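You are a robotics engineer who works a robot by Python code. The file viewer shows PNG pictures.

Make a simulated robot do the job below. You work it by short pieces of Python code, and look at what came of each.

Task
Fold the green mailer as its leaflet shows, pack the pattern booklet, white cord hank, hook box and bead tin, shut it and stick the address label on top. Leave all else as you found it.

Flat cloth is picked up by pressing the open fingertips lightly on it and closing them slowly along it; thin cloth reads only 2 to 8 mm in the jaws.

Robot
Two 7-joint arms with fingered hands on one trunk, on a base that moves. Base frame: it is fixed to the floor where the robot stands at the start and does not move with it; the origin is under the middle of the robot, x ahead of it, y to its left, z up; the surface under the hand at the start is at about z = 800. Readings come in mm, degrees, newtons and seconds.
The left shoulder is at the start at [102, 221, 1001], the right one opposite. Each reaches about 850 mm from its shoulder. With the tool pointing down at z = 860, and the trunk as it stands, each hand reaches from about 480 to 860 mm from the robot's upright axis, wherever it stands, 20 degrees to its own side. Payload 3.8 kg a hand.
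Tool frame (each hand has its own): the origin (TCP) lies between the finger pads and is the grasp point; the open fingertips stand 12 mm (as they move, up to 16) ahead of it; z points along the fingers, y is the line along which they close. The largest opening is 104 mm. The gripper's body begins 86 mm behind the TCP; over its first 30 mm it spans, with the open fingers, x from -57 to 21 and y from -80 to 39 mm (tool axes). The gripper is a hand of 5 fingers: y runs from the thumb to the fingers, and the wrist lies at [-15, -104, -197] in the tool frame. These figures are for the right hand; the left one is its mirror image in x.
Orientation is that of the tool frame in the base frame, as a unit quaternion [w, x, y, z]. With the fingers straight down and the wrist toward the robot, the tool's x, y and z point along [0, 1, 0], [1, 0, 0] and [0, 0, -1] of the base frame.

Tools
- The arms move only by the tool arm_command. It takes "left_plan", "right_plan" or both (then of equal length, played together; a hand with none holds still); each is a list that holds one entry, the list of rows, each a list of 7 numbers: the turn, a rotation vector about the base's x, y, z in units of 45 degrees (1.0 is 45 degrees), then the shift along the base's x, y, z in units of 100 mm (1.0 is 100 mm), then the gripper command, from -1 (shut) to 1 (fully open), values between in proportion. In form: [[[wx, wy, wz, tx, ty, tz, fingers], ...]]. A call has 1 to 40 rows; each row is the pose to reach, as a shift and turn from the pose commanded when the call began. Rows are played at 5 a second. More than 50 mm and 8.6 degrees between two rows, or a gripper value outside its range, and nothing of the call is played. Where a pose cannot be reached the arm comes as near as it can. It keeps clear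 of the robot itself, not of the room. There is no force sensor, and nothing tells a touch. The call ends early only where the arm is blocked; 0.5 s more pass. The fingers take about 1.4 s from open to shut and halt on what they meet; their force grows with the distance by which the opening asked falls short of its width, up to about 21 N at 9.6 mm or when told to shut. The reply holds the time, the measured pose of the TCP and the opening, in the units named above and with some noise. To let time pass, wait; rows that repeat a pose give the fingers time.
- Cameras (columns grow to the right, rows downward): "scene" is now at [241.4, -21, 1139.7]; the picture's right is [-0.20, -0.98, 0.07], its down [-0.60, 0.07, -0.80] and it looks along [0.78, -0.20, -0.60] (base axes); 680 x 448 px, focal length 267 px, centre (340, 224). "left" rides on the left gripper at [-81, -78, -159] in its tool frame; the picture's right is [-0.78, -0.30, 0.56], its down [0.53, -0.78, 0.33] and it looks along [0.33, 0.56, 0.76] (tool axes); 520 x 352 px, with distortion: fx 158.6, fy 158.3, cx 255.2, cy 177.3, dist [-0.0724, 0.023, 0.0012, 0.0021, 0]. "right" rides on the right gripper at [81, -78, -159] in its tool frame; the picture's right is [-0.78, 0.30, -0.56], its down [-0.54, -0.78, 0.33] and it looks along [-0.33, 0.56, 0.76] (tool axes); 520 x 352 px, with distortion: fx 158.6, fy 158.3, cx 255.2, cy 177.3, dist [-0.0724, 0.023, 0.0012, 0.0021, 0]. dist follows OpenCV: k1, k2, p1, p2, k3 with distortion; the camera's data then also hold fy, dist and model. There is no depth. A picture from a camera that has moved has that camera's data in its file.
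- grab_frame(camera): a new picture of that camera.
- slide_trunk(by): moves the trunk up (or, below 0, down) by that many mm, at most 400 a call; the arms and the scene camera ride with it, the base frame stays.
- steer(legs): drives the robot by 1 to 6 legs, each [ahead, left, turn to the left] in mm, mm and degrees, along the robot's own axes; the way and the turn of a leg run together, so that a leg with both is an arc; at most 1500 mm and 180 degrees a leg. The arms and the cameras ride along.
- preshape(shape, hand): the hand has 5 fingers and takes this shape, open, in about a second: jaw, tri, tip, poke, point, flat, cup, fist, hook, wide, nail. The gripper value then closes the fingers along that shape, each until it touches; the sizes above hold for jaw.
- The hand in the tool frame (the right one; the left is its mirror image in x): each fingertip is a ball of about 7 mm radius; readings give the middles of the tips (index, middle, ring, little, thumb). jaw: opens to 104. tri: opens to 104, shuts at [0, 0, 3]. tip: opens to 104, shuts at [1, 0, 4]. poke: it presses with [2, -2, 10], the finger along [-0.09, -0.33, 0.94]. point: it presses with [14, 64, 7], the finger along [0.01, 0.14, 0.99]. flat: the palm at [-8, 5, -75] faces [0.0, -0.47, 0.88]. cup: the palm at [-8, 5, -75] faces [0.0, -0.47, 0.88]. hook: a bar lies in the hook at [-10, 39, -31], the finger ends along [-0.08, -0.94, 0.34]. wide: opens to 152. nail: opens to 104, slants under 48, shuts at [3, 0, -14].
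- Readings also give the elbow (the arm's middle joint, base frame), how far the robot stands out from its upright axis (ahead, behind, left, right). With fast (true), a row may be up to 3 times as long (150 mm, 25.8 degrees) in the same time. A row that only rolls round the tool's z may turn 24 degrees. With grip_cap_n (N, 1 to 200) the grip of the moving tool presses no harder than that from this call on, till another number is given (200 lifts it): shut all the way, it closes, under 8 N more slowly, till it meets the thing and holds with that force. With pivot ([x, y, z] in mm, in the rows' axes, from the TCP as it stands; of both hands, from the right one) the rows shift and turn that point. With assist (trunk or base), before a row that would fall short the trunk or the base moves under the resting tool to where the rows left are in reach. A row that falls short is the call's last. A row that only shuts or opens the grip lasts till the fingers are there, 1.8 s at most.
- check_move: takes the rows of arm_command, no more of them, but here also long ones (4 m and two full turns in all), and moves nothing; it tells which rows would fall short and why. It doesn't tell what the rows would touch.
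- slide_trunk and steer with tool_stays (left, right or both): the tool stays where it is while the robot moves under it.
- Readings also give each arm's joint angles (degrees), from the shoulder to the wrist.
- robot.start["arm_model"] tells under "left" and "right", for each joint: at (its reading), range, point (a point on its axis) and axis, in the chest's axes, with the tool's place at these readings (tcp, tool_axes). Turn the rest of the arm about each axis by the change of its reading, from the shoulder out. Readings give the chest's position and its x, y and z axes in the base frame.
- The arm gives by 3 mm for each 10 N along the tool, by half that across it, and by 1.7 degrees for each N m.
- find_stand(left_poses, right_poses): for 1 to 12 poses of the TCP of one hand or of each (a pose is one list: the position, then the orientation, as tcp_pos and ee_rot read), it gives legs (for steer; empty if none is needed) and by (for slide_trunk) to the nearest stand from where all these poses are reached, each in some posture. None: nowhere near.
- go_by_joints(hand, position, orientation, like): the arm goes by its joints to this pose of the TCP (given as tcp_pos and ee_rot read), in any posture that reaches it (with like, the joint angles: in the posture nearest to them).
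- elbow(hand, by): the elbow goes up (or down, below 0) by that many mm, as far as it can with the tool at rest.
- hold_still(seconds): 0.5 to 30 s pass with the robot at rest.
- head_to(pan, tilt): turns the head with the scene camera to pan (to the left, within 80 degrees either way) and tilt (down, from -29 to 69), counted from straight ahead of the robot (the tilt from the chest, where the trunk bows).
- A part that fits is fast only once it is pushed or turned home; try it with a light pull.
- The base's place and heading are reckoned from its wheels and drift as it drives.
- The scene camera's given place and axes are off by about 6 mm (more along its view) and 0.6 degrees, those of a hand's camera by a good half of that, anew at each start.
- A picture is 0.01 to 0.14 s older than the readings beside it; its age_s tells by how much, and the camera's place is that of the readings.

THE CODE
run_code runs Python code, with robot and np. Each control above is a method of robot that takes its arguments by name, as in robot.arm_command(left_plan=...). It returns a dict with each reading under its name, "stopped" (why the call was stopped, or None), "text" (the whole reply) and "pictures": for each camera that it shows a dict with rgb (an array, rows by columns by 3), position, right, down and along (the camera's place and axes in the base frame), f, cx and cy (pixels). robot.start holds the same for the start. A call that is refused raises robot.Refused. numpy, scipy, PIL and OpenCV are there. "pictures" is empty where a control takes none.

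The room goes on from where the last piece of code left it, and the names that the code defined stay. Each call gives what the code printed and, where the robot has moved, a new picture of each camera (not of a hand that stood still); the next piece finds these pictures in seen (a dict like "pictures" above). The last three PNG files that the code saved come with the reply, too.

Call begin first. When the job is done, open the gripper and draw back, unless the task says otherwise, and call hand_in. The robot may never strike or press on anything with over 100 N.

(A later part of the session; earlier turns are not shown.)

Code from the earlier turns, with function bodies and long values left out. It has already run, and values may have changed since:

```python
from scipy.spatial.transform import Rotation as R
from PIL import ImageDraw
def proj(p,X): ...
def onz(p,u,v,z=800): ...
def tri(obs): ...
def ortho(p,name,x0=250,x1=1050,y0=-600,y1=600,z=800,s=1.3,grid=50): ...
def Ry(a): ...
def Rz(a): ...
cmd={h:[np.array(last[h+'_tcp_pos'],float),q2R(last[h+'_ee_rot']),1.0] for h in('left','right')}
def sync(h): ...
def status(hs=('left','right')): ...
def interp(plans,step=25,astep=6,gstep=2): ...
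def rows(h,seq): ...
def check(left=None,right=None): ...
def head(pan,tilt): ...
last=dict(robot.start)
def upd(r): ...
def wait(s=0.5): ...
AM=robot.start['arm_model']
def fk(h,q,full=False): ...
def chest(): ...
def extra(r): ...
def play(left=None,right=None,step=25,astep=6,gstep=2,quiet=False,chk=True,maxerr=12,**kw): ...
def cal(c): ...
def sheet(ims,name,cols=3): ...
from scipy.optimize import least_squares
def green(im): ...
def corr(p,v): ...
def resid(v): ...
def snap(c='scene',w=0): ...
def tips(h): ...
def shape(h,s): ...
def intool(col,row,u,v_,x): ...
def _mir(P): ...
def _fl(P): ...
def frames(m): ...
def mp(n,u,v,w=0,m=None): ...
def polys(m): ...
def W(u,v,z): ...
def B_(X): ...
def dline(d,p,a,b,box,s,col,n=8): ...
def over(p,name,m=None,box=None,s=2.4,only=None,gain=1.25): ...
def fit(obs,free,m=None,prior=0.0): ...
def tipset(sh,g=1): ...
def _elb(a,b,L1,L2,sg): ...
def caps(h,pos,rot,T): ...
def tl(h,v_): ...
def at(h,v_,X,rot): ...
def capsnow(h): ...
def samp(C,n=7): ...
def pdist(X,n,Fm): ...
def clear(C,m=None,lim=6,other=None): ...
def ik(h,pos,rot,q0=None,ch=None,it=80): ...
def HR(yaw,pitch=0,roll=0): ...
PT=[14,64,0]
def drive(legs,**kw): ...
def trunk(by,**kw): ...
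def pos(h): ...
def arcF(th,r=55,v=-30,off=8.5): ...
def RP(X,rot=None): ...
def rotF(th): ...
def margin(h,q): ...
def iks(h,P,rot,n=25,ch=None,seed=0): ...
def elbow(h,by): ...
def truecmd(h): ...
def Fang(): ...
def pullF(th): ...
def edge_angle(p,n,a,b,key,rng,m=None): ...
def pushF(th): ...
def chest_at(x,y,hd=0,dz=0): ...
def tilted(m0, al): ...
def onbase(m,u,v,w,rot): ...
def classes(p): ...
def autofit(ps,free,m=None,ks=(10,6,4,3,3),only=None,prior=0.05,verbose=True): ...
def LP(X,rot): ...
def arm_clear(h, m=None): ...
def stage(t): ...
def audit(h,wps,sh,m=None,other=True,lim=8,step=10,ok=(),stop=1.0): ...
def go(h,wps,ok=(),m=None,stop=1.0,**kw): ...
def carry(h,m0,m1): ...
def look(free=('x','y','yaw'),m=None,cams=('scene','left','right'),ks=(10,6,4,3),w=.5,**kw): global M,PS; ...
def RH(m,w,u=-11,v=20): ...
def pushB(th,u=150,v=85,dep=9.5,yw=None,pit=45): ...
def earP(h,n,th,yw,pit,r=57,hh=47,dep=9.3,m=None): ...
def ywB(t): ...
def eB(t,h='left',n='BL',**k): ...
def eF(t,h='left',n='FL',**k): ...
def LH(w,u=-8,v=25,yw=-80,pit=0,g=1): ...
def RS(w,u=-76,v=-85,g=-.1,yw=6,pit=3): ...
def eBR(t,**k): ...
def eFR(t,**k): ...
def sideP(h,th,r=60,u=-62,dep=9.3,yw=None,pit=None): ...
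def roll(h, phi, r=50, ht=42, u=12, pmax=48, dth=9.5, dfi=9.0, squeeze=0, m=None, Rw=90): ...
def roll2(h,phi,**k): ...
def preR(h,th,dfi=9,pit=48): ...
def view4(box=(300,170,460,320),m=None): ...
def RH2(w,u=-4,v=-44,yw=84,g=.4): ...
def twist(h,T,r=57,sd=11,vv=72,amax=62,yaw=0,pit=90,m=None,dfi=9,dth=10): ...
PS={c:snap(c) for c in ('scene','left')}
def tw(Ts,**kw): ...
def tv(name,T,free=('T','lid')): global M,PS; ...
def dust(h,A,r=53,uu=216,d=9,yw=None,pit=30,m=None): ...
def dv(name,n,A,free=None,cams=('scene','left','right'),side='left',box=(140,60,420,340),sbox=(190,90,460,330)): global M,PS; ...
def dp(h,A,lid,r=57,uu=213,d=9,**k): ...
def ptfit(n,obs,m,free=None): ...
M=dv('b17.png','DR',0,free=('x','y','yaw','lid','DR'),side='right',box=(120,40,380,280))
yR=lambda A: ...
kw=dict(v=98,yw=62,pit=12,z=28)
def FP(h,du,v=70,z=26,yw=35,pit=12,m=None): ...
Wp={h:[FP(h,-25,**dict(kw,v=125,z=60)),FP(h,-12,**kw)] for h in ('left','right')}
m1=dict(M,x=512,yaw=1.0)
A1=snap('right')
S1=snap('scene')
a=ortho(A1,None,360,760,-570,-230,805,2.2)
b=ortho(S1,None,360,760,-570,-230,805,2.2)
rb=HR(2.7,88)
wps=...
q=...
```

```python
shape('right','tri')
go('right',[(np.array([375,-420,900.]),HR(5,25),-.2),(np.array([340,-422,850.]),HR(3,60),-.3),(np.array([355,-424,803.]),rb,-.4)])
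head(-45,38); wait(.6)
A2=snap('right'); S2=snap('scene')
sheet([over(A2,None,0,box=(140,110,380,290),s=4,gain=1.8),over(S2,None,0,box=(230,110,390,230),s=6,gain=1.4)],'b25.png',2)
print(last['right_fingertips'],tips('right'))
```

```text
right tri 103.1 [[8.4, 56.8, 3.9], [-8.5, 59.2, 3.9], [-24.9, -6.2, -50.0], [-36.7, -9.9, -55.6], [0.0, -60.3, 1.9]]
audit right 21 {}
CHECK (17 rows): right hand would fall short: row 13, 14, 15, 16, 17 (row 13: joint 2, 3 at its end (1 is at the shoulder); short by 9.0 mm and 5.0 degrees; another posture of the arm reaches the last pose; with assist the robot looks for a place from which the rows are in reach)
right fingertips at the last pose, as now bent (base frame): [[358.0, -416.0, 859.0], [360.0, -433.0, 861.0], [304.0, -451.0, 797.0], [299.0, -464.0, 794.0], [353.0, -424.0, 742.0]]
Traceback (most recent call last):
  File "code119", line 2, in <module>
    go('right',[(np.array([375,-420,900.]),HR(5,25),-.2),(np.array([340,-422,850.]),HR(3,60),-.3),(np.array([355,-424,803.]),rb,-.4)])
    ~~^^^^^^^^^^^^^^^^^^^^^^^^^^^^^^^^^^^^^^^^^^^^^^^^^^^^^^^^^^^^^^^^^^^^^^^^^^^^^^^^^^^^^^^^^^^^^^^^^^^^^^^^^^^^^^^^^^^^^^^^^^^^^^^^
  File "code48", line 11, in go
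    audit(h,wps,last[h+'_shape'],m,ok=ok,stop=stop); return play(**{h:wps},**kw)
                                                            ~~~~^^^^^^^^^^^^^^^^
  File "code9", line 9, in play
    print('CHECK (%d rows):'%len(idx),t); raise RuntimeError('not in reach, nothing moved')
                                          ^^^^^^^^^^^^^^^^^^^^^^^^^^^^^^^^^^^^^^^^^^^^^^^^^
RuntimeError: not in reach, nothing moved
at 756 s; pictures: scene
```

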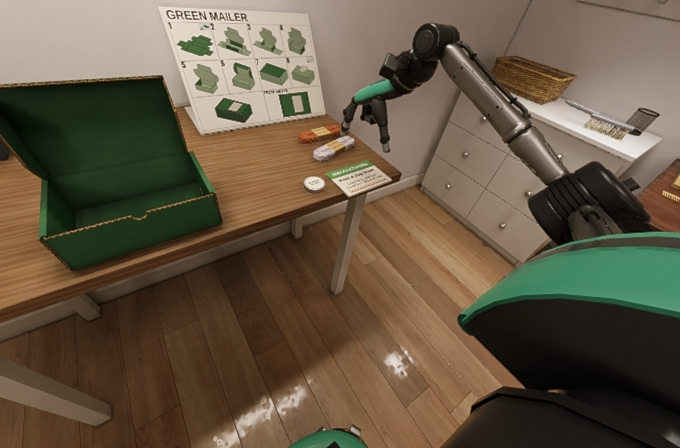

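```python
def show(h,P,r_,n=30,k=8,ch=None):
    for a,q,el in iks(h,np.array(P,float),r_,n=n,ch=ch)[:k]: print('  ',round(a),q.round(),el.round())
print('pre'); show('right',[355,-424,803],rb,k=14)
print('place'); show('right',[520,50,885],HR(2,35),k=10)
```

```text
pre
   45 [ -8.  55. -12.  81.  54.  70.   3.] [-102. -422.  909.]
   44 [ -7.  56. -13.  81.  54.  71.   2.] [-102. -423.  910.]
   43 [-3. 20. 24. 81. -3. 57. 35.] [-117. -298.  813.]
   40 [ -1.  17.  28.  81. -10.  57.  38.] [-112. -284.  806.]
   38 [  0.  15.  30.  81. -14.  57.  41.] [-107. -274.  802.]
   27 [  8.   4.  44.  81. -37.  63.  54.] [ -71. -224.  789.]
   26 [  9.   3.  45.  81. -38.  63.  55.] [ -68. -220.  788.]
   21 [ 14.  -2.  52.  81. -48.  68.  60.] [ -44. -200.  788.]
   21 [ 15.  -2.  53.  81. -49.  68.  60.] [ -42. -198.  788.]
   21 [ 47.  74. -93.  81.  88.  94.  -6.] [ -12. -459.  989.]
   19 [  18.   -4.   57.   81.  126.  -71. -118.] [ -29. -188.  789.]
   14 [  26.   -9.   68.   81.  114.  -78. -113.] [   8. -169.  798.]
   14 [  27.   -9.   69.   81.  112.  -79. -113.] [  13. -167.  799.]
   12 [ 54. -11. 103.  81. -99. 103.  70.] [ 118. -158.  857.]
place
   44 [ 73.  21. -71.  97.  -4. -71.  73.] [ 179. -266.  947.]
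   44 [ 78.  23. -77.  97.  -2. -71.  78.] [ 187. -271.  967.]
   25 [ 45.   2. -38.  97. -23. -64.  42.] [ 105. -176.  845.]
   23 [ 44.   0. -37.  97. -24. -63.  40.] [ 101. -168.  842.]
   5 [ 119.   16. -123.   97. -159.   65.  -65.] [ 211. -240. 1143.]
   5 [  48.    5.  -42.   97.  159.   65. -134.] [ 116. -191.  853.]
   5 [ 118.   16. -123.   97. -159.   65.  -66.] [ 211. -241. 1140.]
   3 [ 116.   17. -120.   97. -161.   66.  -68.] [ 212. -248. 1129.]
   3 [ 115.   18. -119.   97. -161.   66.  -68.] [ 212. -248. 1128.]
   2 [ 33. -21. -20.  97. -34. -53.  18.] [ 47. -72. 836.]
at 756 s; pictures: none, as the robot has not moved
```

```python
go('right',[(np.array([330,-430,900.]),HR(10,0),-.4)])
def jprev(h,q1,n=9,sh=None,g=None,m=None):
    q0=np.array(last[h+'_joint angles']); c,C=chest()
    for s in np.linspace(0,1,n):
        p_,T_=fk(h,q0+(np.array(q1)-q0)*s)[:2]; P=C@p_+c; r_=R.from_matrix(C@T_)
        print(round(s,2),P.round(),'z',r_.apply([0,0,1]).round(2),'y',r_.apply([0,1,0]).round(2),clear(caps(h,P,r_,tipset(sh or last[h+'_shape'],cmd[h][2] if g is None else g)),m or M,30))
Pp=np.array([310,-424,830.]); q1,e,el=ik('right',Pp,HR(2.7,80),[-3,20,24,81,-3,57,35]); print(q1.round(),e)
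jprev('right',q1)
```

```text
audit right 11 {}
right [ 327.8 -430.6  898.7] err [-2.2 -0.6 -1.3] rot err [-0.1 -0.2 -0.3] gap 41.1 q [ 49. 108. -44. 109. 104. -42.  -5.] elb [ -96. -471. 1154.]
[-18.  21.  30.  99.  -3.  45.  39.] 0.0013187811323302173
0.0 [ 328. -431.  899.] z [ 0. -0. -1.] y [1.  0.2 0. ] {}
0.12 [ 402. -385.  896.] z [ 0.2  0.  -1. ] y [0.9 0.2 0.2] {}
0.25 [ 455. -339.  904.] z [ 0.5  0.1 -0.9] y [0.8 0.3 0.5] {}
0.38 [ 486. -309.  920.] z [ 0.6  0.2 -0.7] y [0.7 0.2 0.7] {}
0.5 [ 494. -305.  935.] z [ 0.8  0.3 -0.6] y [0.5 0.1 0.8] {}
0.62 [ 480. -326.  936.] z [ 0.9  0.3 -0.4] y [0.4 0.  0.9] {}
0.75 [ 444. -361.  919.] z [ 0.9  0.2 -0.2] y [ 0.2 -0.1  1. ] {}
0.88 [ 386. -397.  882.] z [ 1.   0.1 -0.2] y [ 0.2 -0.1  1. ] {}
1.0 [ 310. -424.  830.] z [ 1.   0.1 -0.2] y [0.2 0.  1. ] {}
at 757 s; pictures: scene, right
```

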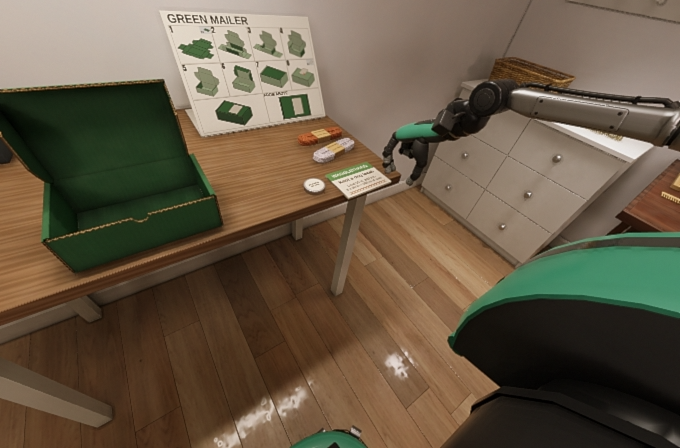

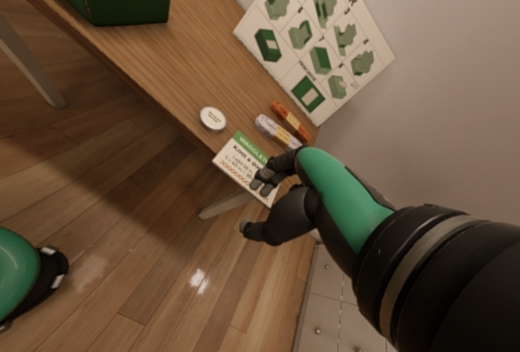

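```python
def quat(r_): q=r_.as_quat(); return [float(q[3]),float(q[0]),float(q[1]),float(q[2])]
def joints(h,P,r_,like):
    r=upd(robot.go_by_joints(hand=h,position=[float(a) for a in P],orientation=quat(r_),like=[float(a) for a in like])); print(r['stopped'],extra(r)); g=cmd[h][2]; wait(.5); sync(h); cmd[h][2]=g; status([h])
Pp=np.array([335,-424,905.]); q1,e,el=ik('right',Pp,HR(2.7,88),q1); print(q1.round(),e)
jprev('right',q1,6)
joints('right',Pp,HR(2.7,88),q1)
go('right',[(np.array([340,-424,850.]),rb,-.4),(np.array([358,-424,803.]),rb,-.4)])
head(-45,38); wait(.6)
A2=snap('right'); S2=snap('scene')
sheet([over(A2,None,0,box=(140,110,380,290),s=4,gain=1.8),over(S2,None,0,box=(230,110,390,230),s=6,gain=1.4)],'b25.png',2)
print(last['right_fingertips'],tips('right'))
```

```text
[-13.  22.  31. 103.  -1.  42.  39.] 0.07515211847537226
0.0 [ 328. -431.  899.] z [ 0. -0. -1.] y [1.  0.2 0. ] {}
0.2 [ 437. -350.  911.] z [ 0.4  0.1 -0.9] y [0.9 0.3 0.4] {}
0.4 [ 491. -294.  952.] z [ 0.7  0.2 -0.7] y [0.7 0.2 0.7] {}
0.6 [ 488. -308.  985.] z [ 0.9  0.3 -0.3] y [0.3 0.  0.9] {}
0.8 [ 433. -368.  972.] z [ 1.   0.2 -0.1] y [ 0.1 -0.1  1. ] {}
1.0 [ 335. -424.  905.] z [ 1.   0.1 -0. ] y [0. 0. 1.] {}
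Traceback (most recent call last):
  File "code122", line 6, in <module>
    joints('right',Pp,HR(2.7,88),q1)
    ~~~~~~^^^^^^^^^^^^^^^^^^^^^^^^^^
  File "code122", line 3, in joints
    r=upd(robot.go_by_joints(hand=h,position=[float(a) for a in P],orientation=quat(r_),like=[float(a) for a in like])); print(r['stopped'],extra(r)); g=cmd[h][2]; wait(.5); sync(h); cmd[h][2]=g; status([h])
          ~~~~~~~~~~~~~~~~~~^^^^^^^^^^^^^^^^^^^^^^^^^^^^^^^^^^^^^^^^^^^^^^^^^^^^^^^^^^^^^^^^^^^^^^^^^^^^^^^^^^^^^^^^^^
Refused: it found no way there; nothing moved
at 757 s; pictures: scene
```

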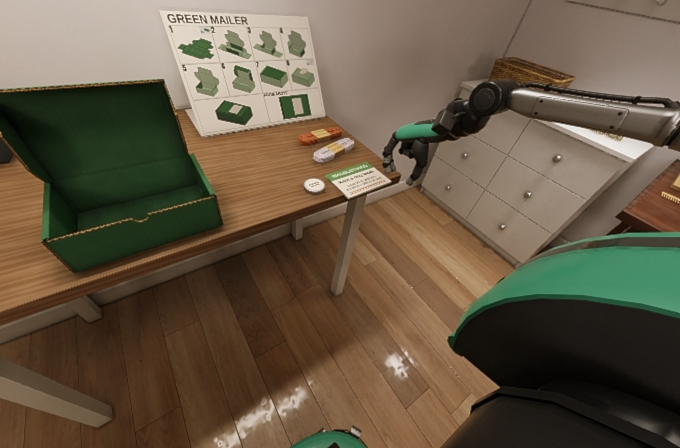

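```python
def qpose(h,q):
    c,C=chest(); p_,T_=fk(h,q)[:2]; return C@p_+c,R.from_matrix(C@T_)
q0=np.array(last['right_joint angles']); qm=q0+(q1-q0)*.55; print(qm.round())
joints('right',*qpose('right',qm),qm)
jprev('right',q1,5)
joints('right',Pp,HR(2.7,88),q1)
go('right',[(np.array([340,-424,850.]),rb,-.4),(np.array([358,-424,803.]),rb,-.4)])
head(-45,38); wait(.6)
A2=snap('right'); S2=snap('scene')
sheet([over(A2,None,0,box=(140,110,380,290),s=4,gain=1.8),over(S2,None,0,box=(230,110,390,230),s=6,gain=1.4)],'b25.png',2)
print(last['right_fingertips'],tips('right'))
```

```text
[ 15.  61.  -3. 106.  47.   4.  19.]
None []
right [ 493.3 -298.1  981.1] err [0. 0. 0.] rot err [0. 0. 0.] gap 30.7 q [ 46.  82. -48. 106.  93.  24.  -9.] elb [ -21. -470. 1040.]
0.0 [ 494. -299.  980.] z [ 0.8  0.3 -0.4] y [0.4 0.1 0.9] {}
0.25 [ 489. -236. 1019.] z [ 0.9  0.5 -0.2] y [ 0.2 -0.   1. ] {}
0.5 [ 464. -255. 1032.] z [0.9 0.4 0. ] y [ 0.  -0.1  1. ] {}
0.75 [ 419. -330.  993.] z [1.  0.3 0.1] y [-0.1 -0.1  1. ] {}
1.0 [ 336. -424.  902.] z [ 1.   0.1 -0. ] y [0. 0. 1.] {}
Traceback (most recent call last):
  File "code123", line 6, in <module>
    joints('right',Pp,HR(2.7,88),q1)
    ~~~~~~^^^^^^^^^^^^^^^^^^^^^^^^^^
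  File "code122", line 3, in joints
    r=upd(robot.go_by_joints(hand=h,position=[float(a) for a in P],orientation=quat(r_),like=[float(a) for a in like])); print(r['stopped'],extra(r)); g=cmd[h][2]; wait(.5); sync(h); cmd[h][2]=g; status([h])
          ~~~~~~~~~~~~~~~~~~^^^^^^^^^^^^^^^^^^^^^^^^^^^^^^^^^^^^^^^^^^^^^^^^^^^^^^^^^^^^^^^^^^^^^^^^^^^^^^^^^^^^^^^^^^
Refused: it found no way there; nothing moved
at 760 s; pictures: scene, right
```

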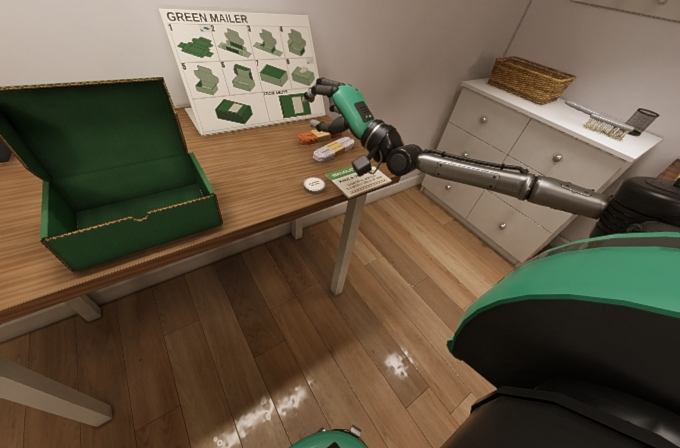

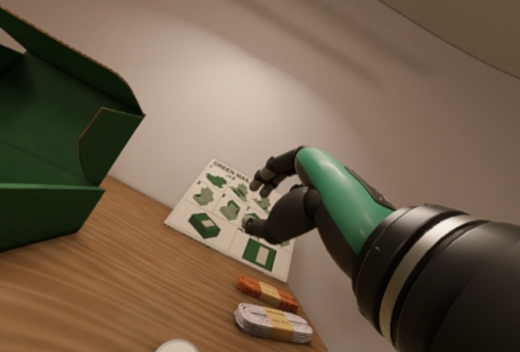

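```python
go('right',[(np.array([480,-330,1000.]),HR(10,80),-.4)])
elbow('right',-150)
wps=[(np.array([400,-400,950.]),HR(3,88),-.4),(np.array([345,-424,880.]),rb,-.4),(np.array([358,-424,803.]),rb,-.4),(np.array([400,-422,803.]),rb,-.4)]
_=check(right=wps)
```

```text
audit right 4 {}
right [ 479.  -327.2  999.6] err [-1.   2.8 -0.4] rot err [-0.2  0.1  0.3] gap 30.7 q [ 41.  82. -49. 106.  93.  46. -16.] elb [ -25. -474. 1038.]
None []
right [ 479.  -328.2  998.7] err [-1.   1.8 -1.3] rot err [-0.   0.1  0.4] gap 30.7 q [  9.  49.   5. 106.  46.  16.   4.] elb [ -54. -411.  890.]
every row is in reach
right fingertips at the last pose, as now bent (base frame): [[405.0, -413.0, 824.0], [406.0, -431.0, 825.0], [346.0, -450.0, 797.0], [340.0, -461.0, 797.0], [402.0, -422.0, 779.0]]
at 763 s; pictures: scene, right
```

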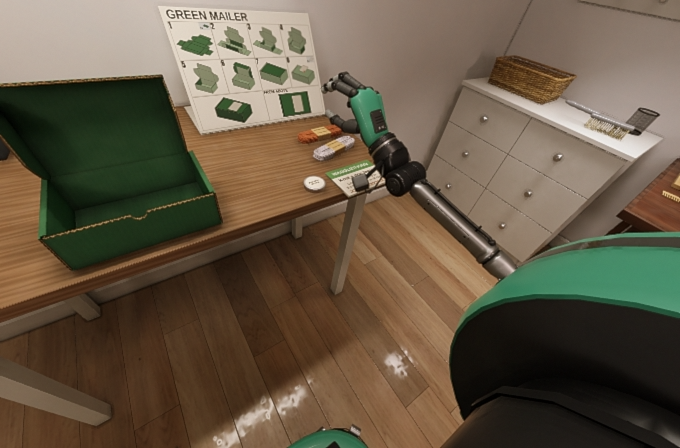

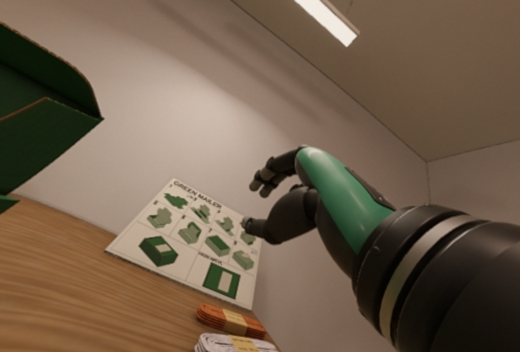

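```python
go('right',wps[:3])
head(-45,38); wait(.6)
A2=snap('right'); S2=snap('scene')
sheet([over(A2,None,0,box=(140,110,380,290),s=4,gain=1.8),over(S2,None,0,box=(230,110,390,230),s=6,gain=1.4)],'b25.png',2)
print(last['right_fingertips'],tips('right'))
```

```text
audit right 30 {}
right [ 359.9 -423.3  802.2] err [ 1.9  0.7 -0.8] rot err [ 0.1 -0.3  0.6] gap 30.7 q [-8. 41.  4. 80. 32. 62. 14.] elb [-119. -376.  863.]
[[9.6, 22.1, 4.1], [-8.8, 23.4, 3.9], [-25.2, -7.1, -54.5], [-36.1, -8.0, -62.5], [0.2, -22.0, 2.8]] [[ 364.1 -413.7  824.6]
 [ 365.  -432.   825.8]
 [ 306.6 -451.7  797.3]
 [ 299.2 -463.1  796.7]
 [ 361.8 -423.2  780.5]]
at 767 s; pictures: scene, right, b25.png
```

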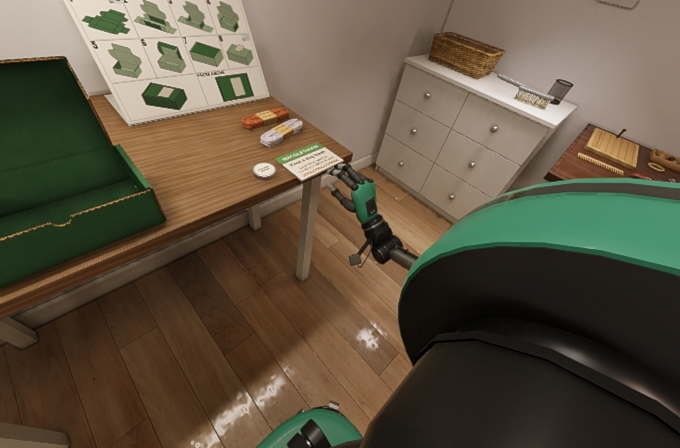

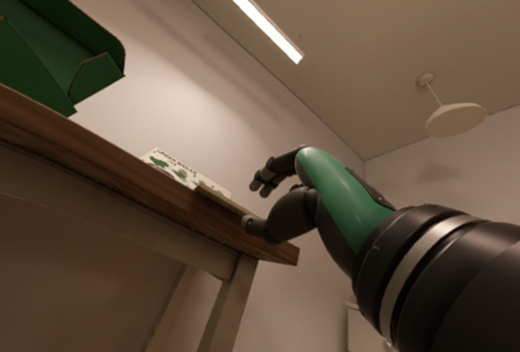

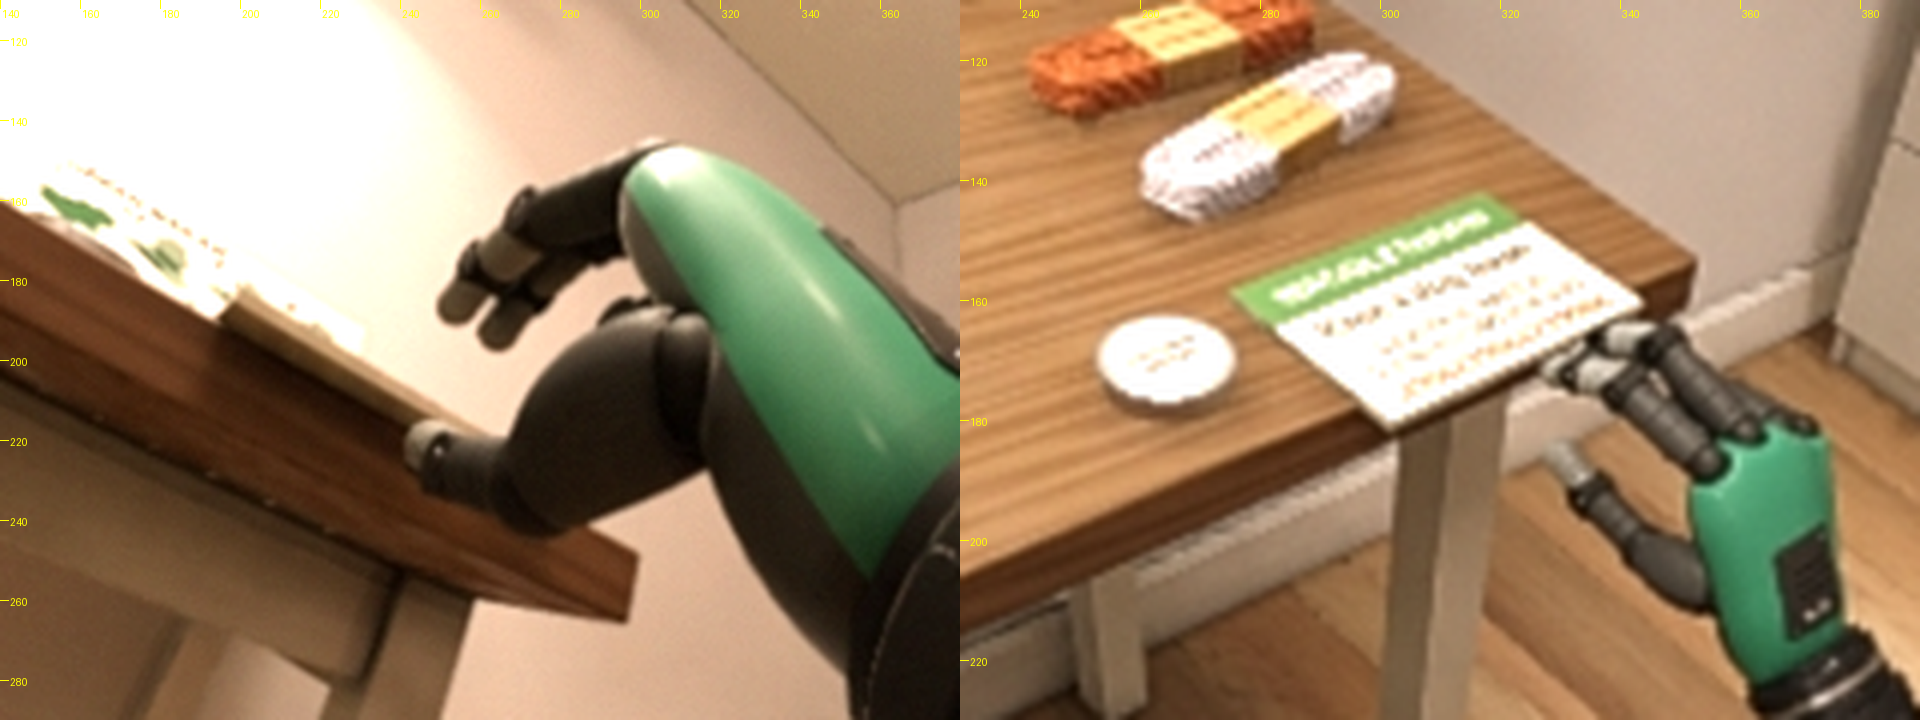

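```python
a1=proj(A1,np.array([392.7,-353.5,805]));print(a1)
print('top corner',tri([(A2,200,181),(S2,302,181),(A1,*a1)]))
print('A2 on z800',onz(A2,198.5,185,800),onz(A2,194.5,190,800),onz(A2,299,248.5,800),onz(A2,140,160,800))
print('S2',onz(S2,302,181,804),onz(S2,343.7,160,804),onz(S2,275,158.5,804),onz(S2,317,142,804),'edge',onz(S2,352.7,153,800),onz(S2,296,176.5,800),onz(S2,230,205.5,800))
print('corner table',tri([(A2,299,248.5),(S2,352.7,153)]))
sheet([over(A2,None,0,box=(180,168,270,230),s=10,gain=1.5),ortho(A1,None,380,440,-400,-300,804,8,grid=10)],'b26.png',2)
```

```text
[186.7 209.9]
top corner (array([ 392.1, -354.1,  803.6]), [1.2, 1.0, 1.0])
A2 on z800 [ 395.6 -356.2  800. ] [ 420.6 -355.8  800. ] [ 429.4 -568.8  800. ] [ 423.7 -276.1  800. ]
S2 [ 390.5 -352.8  804. ] [ 401.7 -503.9  804. ] [ 498.1 -349.8  804. ] [ 506.8 -497.1  804. ] edge [ 417.4 -556.2  800. ] [ 415.7 -354.2  800. ] [ 409.8 -180.3  800. ]
corner table (array([ 420.3, -560.1,  797. ]), [0.1, 0.1])
at 767 s; pictures: b26.png
```

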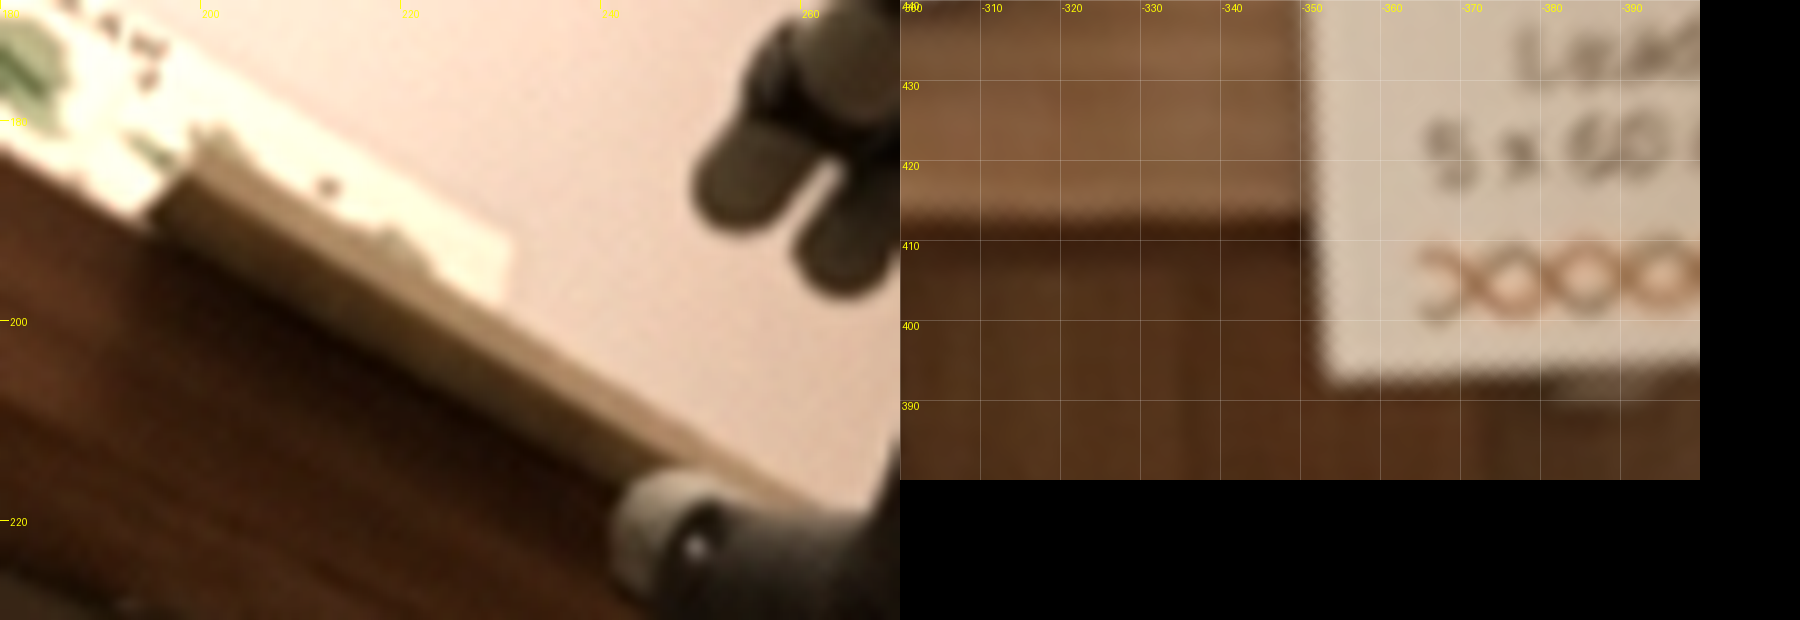

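```python
rb=HR(3.2,88)
play(right=[(np.array([380,-428,802.5]),rb,-.5),(np.array([402.5,-427.5,802.5]),rb,-.5)],step=8)
print(tips('right'))
play(right=[(None,None,-1),(None,None,-1)],grip_cap_n=12); wait(.6); status(['right']); print(last['right_fingertips'])
A3=snap('right')
play(right=[(cmd['right'][0]+[-2,0,6],None,-1),(cmd['right'][0]+[-6,0,30],None,-1)],step=6)
wait(.5); A4=snap('right'); S4=snap('scene'); print(last['right_fingertips'])
sheet([over(A3,None,0,box=(160,130,340,260),s=4,gain=1.6),over(A4,None,0,box=(160,130,340,260),s=4,gain=1.6),over(S4,None,0,box=(240,110,390,220),s=4.8,gain=1.3)],'b27.png',3)
```

```text
right [ 402.8 -426.3  800. ] err [ 0.3  1.2 -2.5] rot err [ 0.1  0.1 -0.2] gap 26.9 q [ 3. 40. -1. 72. 30. 60. 16.] elb [ -80. -375.  856.]
[[ 406.8 -417.9  820. ]
 [ 407.6 -435.4  820.2]
 [ 349.5 -454.4  794.9]
 [ 343.4 -467.2  794. ]
 [ 405.4 -425.9  780.7]]
right [ 402.7 -426.2  800.3] err [ 0.2  1.3 -2.2] rot err [ 0.  -0.2 -0.2] gap 4.8 q [ 3. 40. -1. 72. 30. 60. 16.] elb [ -80. -375.  856.]
right [ 402.6 -426.3  800.3] err [ 0.1  1.2 -2.2] rot err [ 0.1  0.1 -0.1] gap 4.7 q [ 3. 40. -1. 72. 30. 60. 16.] elb [ -80. -375.  856.]
[[8.0, 10.1, 3.2], [-9.1, 10.0, 3.1], [-24.5, -6.3, -65.1], [-36.8, -6.6, -70.5], [0.2, -6.1, 1.9]]
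right [ 396.3 -426.6  831.8] err [-0.2  0.9 -0.7] rot err [ 0.   0.2 -0.1] gap 4.6 q [-2. 43.  2. 80. 34. 56. 13.] elb [ -98. -389.  865.]
[[7.9, 11.0, 4.1], [-9.6, 10.2, 4.0], [-24.9, -4.6, -65.0], [-36.6, -6.7, -70.6], [0.2, -6.1, 1.9]]
at 774 s; pictures: scene, right
```

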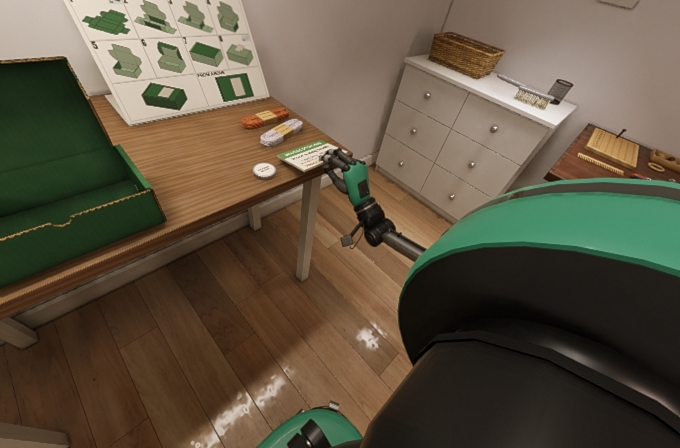

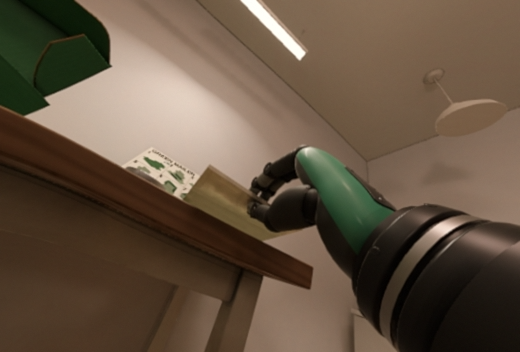

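View /workdir/runs/start0/b27.png

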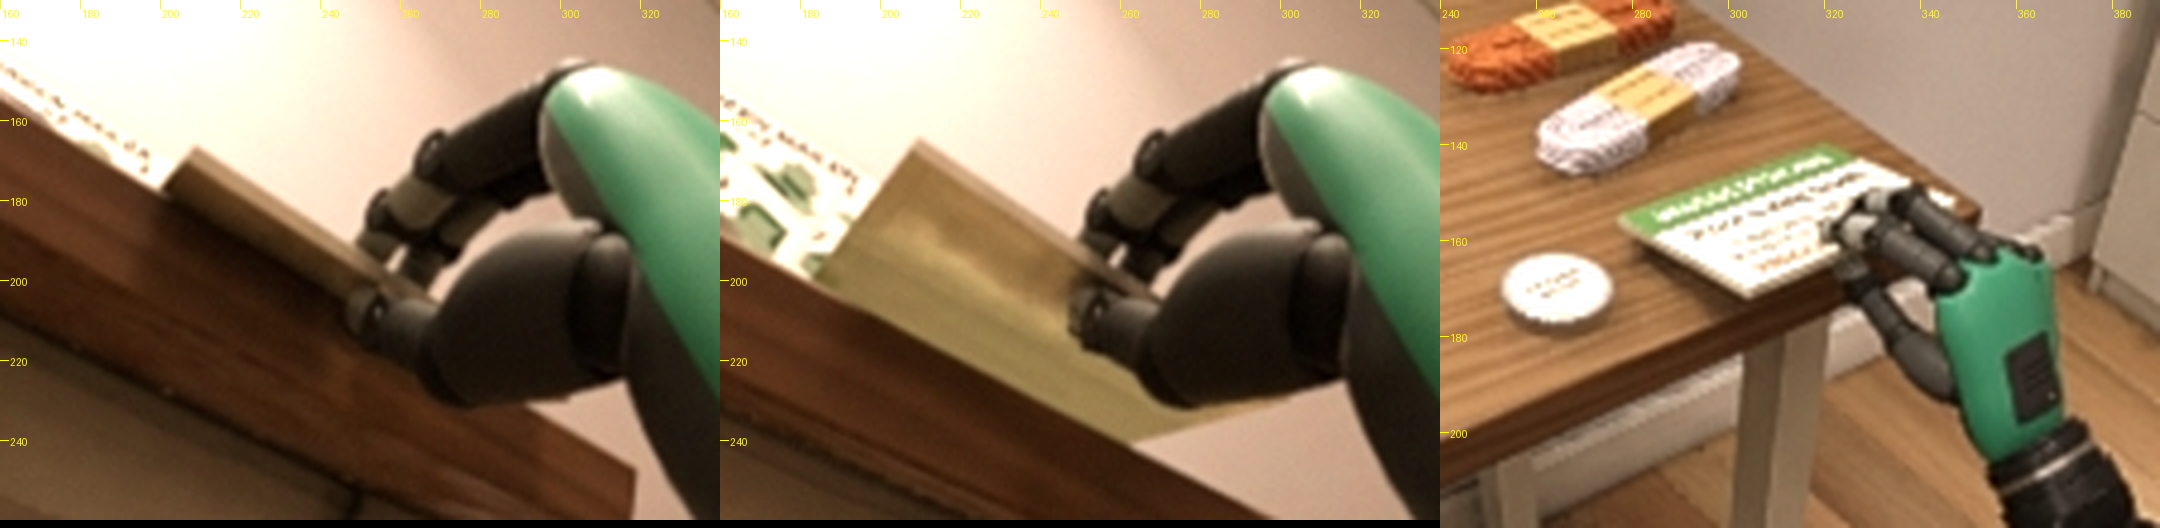

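```python
play(right=[(cmd['right'][0]+[0,0,60],None,-1)],step=10,grip_cap_n=18)
wait(.5); A4=snap('right'); S4=snap('scene'); print(last['right_fingertips'])
sheet([over(A4,None,0,box=(160,130,340,260),s=5,gain=1.6),over(S4,None,0,box=(260,100,390,200),s=6.5,gain=1.2)],'b28.png',2)
```

```text
right [ 396.4 -428.2  890.8] err [-0.1 -0.7 -1.7] rot err [0.1 0.1 0.5] gap 4.1 q [-8. 46. 10. 92. 38. 48. 13.] elb [-118. -400.  881.]
[[9.6, 9.7, 3.9], [-9.9, 10.2, 4.0], [-24.9, -4.6, -65.0], [-36.6, -6.7, -70.6], [0.5, -5.0, 1.7]]
at 776 s; pictures: scene, right, b28.png
```

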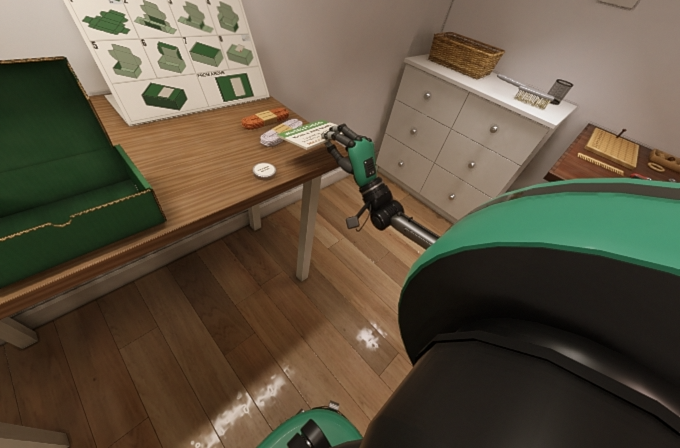

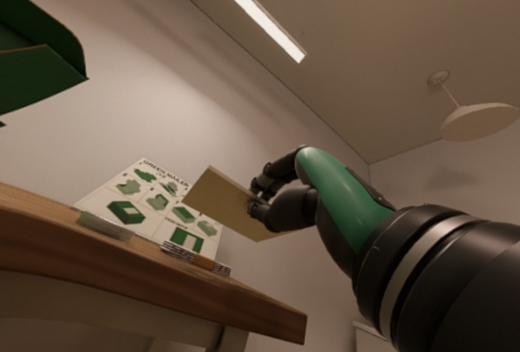

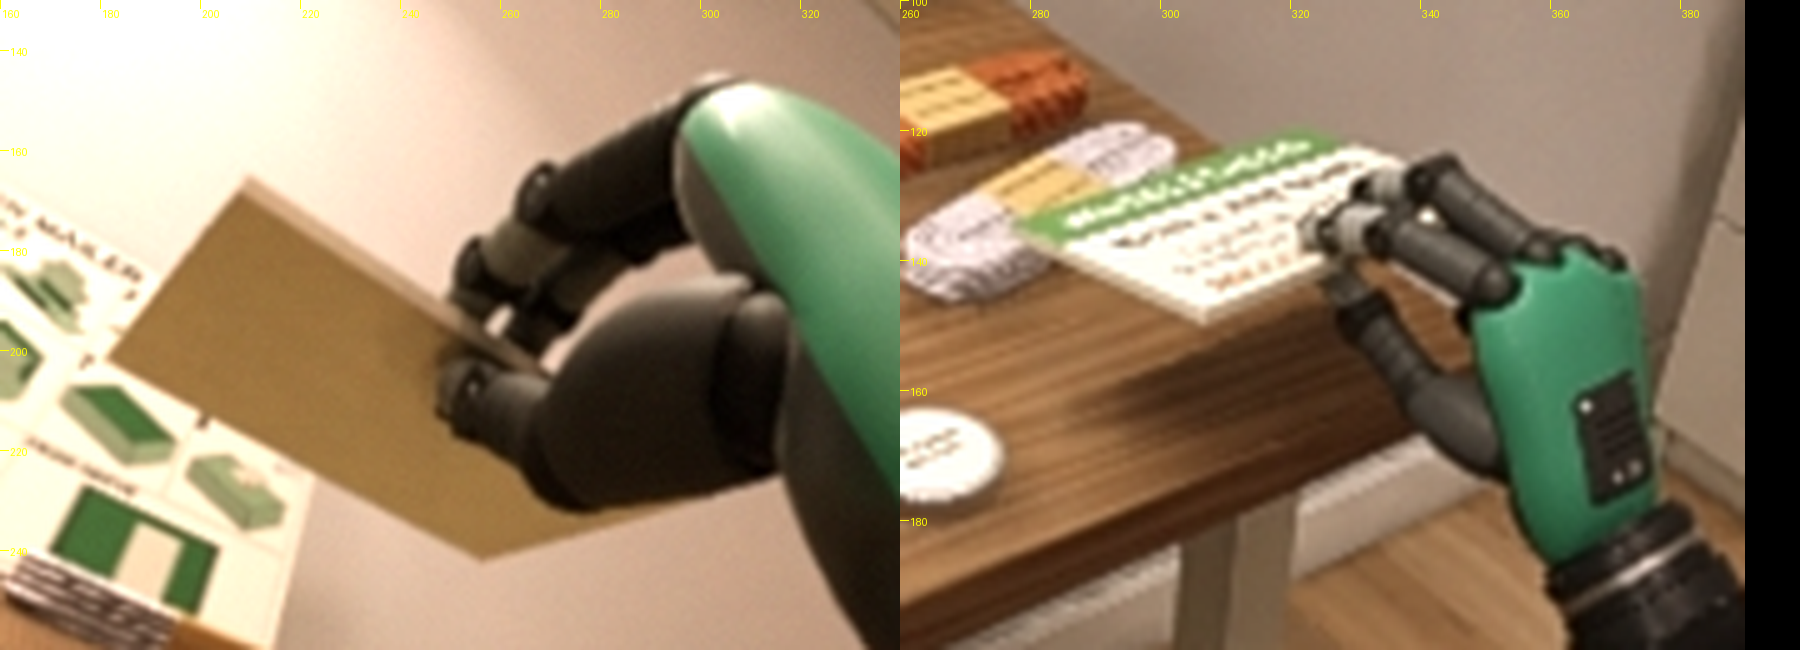

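```python
def fitbox(obs,P0,R0):
    def f(x):
        r_=R.from_rotvec(x[3:])*R0; return np.concatenate([proj(p,P0+x[:3]+r_.apply(X))-uv for p,X,uv in obs])
    s=least_squares(f,np.zeros(6),x_scale=[1,1,1,.01,.01,.01]); print('res',s.fun.round(1)); return P0+s.x[:3],R.from_rotvec(s.x[3:])*R0
Pb,Rb=fitbox([(A4,(0,74,0),(208.3,168)),(A4,(105,74,0),(181,201.5)),(A4,(105,-74,0),(256.5,242)),(S4,(0,74,4),(306.5,148)),(S4,(105,74,4),(277,134)),(S4,(105,-74,4),(322,119.5))],pos('right'),Rz(3))
def rotm(h): q=last[h+'_ee_rot']; return R.from_quat([q[1],q[2],q[3],q[0]])
print(Pb,Rb.as_euler('ZYX',degrees=True))
Hr=rotm('right'); bk_p=Hr.inv().apply(Pb-pos('right')); bk_r=Hr.inv()*Rb; print(bk_p,bk_r.as_matrix().round(2))
print('tips in booklet',Rb.inv().apply(tips('right')-Pb))
```

```text
res [-0.3 -0.  -0.  -0.   0.3  0.2  0.7 -0.3 -0.3  0.1 -0.3 -0.1]
[ 390.2 -430.7  892.1] [ 3.8 10.6  0.4]
[-2.1  1.2 -6.5] [[ 0.   1.  -0. ]
 [-0.1  0.   1. ]
 [ 1.   0.   0.1]]
tips in booklet [[  9.1  11.7   9.9]
 [  9.1  -7.8  10.5]
 [-57.  -22.9 -14.2]
 [-62.2 -34.6 -17. ]
 [  9.    2.6  -4.9]]
at 776 s; pictures: none, as the robot has not moved
```

```python
def bkpose(th,uf=69,wf=2.0,v=0,m=None):
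    # booklet with its far bottom edge at (uf,wf), sloping th
    m=m or M; rB=Rz(m['yaw'])*Ry(th); far=mp('base',uf,v,wf,m); Pn=far-rB.apply([105,0,0])
    Hr=rB*bk_r.inv(); return Pn-Hr.apply(bk_p),Hr
def bkcaps(P,Hr):
    Pn=P+Hr.apply(bk_p); rB=Hr*bk_r; c=[Pn+rB.apply(x) for x in ((0,72,2),(105,72,2),(105,-72,2),(0,-72,2))]
    return [('book',c[i],c[(i+1)%4],2) for i in range(4)]
for th in (40,45,50,55,60):
    P,Hr=bkpose(th); print(th,B_(P).round(),Hr.apply([0,0,1]).round(2),clear(caps('right',P,Hr,tipset('tri',-.95)),M,30),clear(bkcaps(P,Hr),M,10))
P,Hr=bkpose(52); show('right',P,Hr,k=8)
print(last['robot x, y, heading'])
```

```text
40 [ -7.   2. 867.] [ 0.8  0.  -0.5] {'F': ('thumb1', -13.9)} {'base': ('book', 0.7), 'B': ('book', 3.3), 'table': ('book', 3.0)}
45 [ -1.   2. 873.] [ 0.8  0.  -0.6] {'F': ('thumb1', -1.2)} {'base': ('book', 0.6), 'B': ('book', 3.2), 'table': ('book', 2.9)}
50 [  6.   2. 879.] [ 0.8  0.  -0.7] {'F': ('thumb1', 12.2)} {'base': ('book', 0.5), 'B': ('book', 3.1), 'table': ('book', 2.8)}
55 [ 12.   2. 884.] [ 0.7  0.  -0.7] {'F': ('thumb1', 25.6)} {'base': ('book', 0.3), 'B': ('book', 3.0), 'table': ('book', 2.6)}
60 [ 20.   2. 889.] [ 0.6  0.  -0.8] {} {'base': ('book', 0.2), 'B': ('book', 2.9), 'table': ('book', 2.5)}
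   44 [ 70.  21. -75.  97. -22. -69.  83.] [ 168. -266.  932.]
   41 [ 60.  18. -65.  97. -27. -66.  75.] [ 148. -253.  897.]
   4 [ 27. -19. -22.  97. -45. -38.  29.] [ 20. -82. 822.]
   3 [ 74.  22. -80.  97. 161.  70. -94.] [ 177. -270.  948.]
   3 [ 75.  22. -81.  97. 161.  71. -93.] [ 178. -271.  952.]
   2 [ 26. -21. -21.  97. -45. -36.  26.] [ 15. -73. 824.]
   2 [ 26. -21. -21.  97. -45. -36.  26.] [ 15. -72. 824.]
   2 [ 26. -21. -21.  97. -45. -36.  26.] [ 15. -72. 824.]
[-147.1, 33.7, 0.3]
at 776 s; pictures: none, as the robot has not moved
```

```python
Pf,Hf=bkpose(52)
def bkaudit(wps,lim=20,m=None):
    seq=interp({'right':wps},10,5)['right']; worst={}
    for k,(P,r_,g) in enumerate(seq):
        for n,val in clear(bkcaps(P,r_)+caps('right',P,r_,tipset('tri',-.95)),m or M,lim,capsnow('left')).items():
            if n not in worst or val[-1]<worst[n][0][-1]: worst[n]=(val,k)
    print(len(seq),worst)
wps=[(np.array([400,-400,940.]),HR(3,85),-1),(np.array([400,-200,955.]),HR(3,78),-1),(np.array([405,40,970.]),HR(2,68),-1),(np.array([435,52,990.]),Hf,-1),(Pf+[-25,0,50],Hf,-1),(Pf,Hf,-1)]
bkaudit(wps); _=check(right=wps)
q=None
for P,r_,g in interp({'right':wps},50,10)['right']:
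    q,e,el=ik('right',P,r_,q); print(P.round(),q.round(),round(e,1))
```

```text
72 {'B': (('book', 3.0), 71), 'base': (('book', 0.4), 71), 'table': (('book', 2.7), 71), 'F': (('thumb1', 17.7), 71)}
every row is in reach
right fingertips at the last pose, as now bent (base frame): [[527.0, 64.0, 885.0], [529.0, 45.0, 885.0], [469.0, 28.0, 921.0], [464.0, 16.0, 925.0], [517.0, 55.0, 875.0]]
[ 398. -414.  916.] [-11.  46.  14.  99.  39.  41.   9.] 0.0
[ 400. -400.  940.] [-12.  45.  17. 105.  41.  34.   7.] 0.0
[ 400. -360.  943.] [-12.  40.  16. 112.  42.  28.   1.] 0.1
[ 400. -320.  946.] [-10.  34.  14. 118.  42.  22.  -5.] 0.1
[ 400. -280.  949.] [ -8.  27.  11. 122.  41.  15. -12.] 0.1
[ 400. -240.  952.] [ -6.  20.   8. 126.  39.   9. -18.] 0.1
[ 400. -200.  955.] [ -4.  11.   4. 129.  36.   3. -24.] 0.0
[ 401. -152.  958.] [ -3.  -0.  -2. 131.  31.  -3. -31.] 0.1
[ 402. -104.  961.] [ -3. -11.  -8. 131.  24.  -6. -37.] 0.1
[403. -56. 964.] [ -5. -21. -14. 130.  17.  -8. -42.] 0.1
[404.  -8. 967.] [ -3. -21. -23. 127. -44. -10.  14.] 0.1
[405.  40. 970.] [  1. -20. -31. 122. -70. -18.  38.] 0.1
[415.  44. 977.] [  8. -19. -32. 123. -55. -33.  25.] 0.0
[425.  48. 983.] [ 15. -21. -32. 122. -47. -45.  17.] 0.0
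[435.  52. 990.] [ 24. -21. -31. 119. -42. -58.  16.] 0.0
[464.  53. 960.] [ 25. -20. -28. 113. -41. -52.  19.] 0.0
[493.  55. 931.] [ 27. -19. -25. 105. -42. -46.  23.] 0.0
[506.  55. 906.] [ 27. -19. -24. 101. -43. -42.  26.] 0.0
[518.  55. 881.] [ 27. -18. -23.  97. -45. -38.  29.] 0.0
at 776 s; pictures: scene
```

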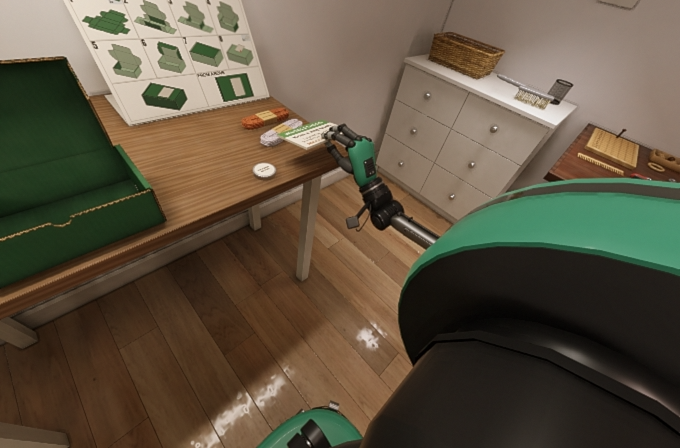

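```python
play(right=wps[:4],step=18,astep=4)
head(0,32)
look(('x','y','yaw','lid'),cams=('scene','left'))
A4=snap('right'); print(last['right_fingertips'])
def bkover(p,box,s,gain=1.5):
    im=over(p,None,M,box=box,s=s,gain=gain); d=ImageDraw.Draw(im,'RGBA')
    for n,a,b,r in bkcaps(pos('right'),rotm('right')): dline(d,p,a,b,np.array(box[:2]),s,(0,255,255,200))
    return im
sheet([bkover(A4,(120,100,380,340),3.3),bkover(PS['scene'],(240,60,430,250),4.2)],'b29.png',2)
```

```text
right [435.7  53.  989. ] err [ 0.7  1.  -1. ] rot err [0.3 0.2 0.2] gap 3.7 q [  44.    6.  -45.  120.  150.   76. -138.] elb [ 104. -195.  839.]
fit {'x': 510.6, 'y': 51.7, 'yaw': 1.9, 'lid': 3.0} n 90 rms 0.53
[[10.4, 9.0, 3.3], [-9.6, 10.6, 4.0], [-24.9, -4.6, -65.0], [-36.6, -6.7, -70.6], [0.9, -6.5, 2.2]]
at 787 s; pictures: scene, right, b29.png
```

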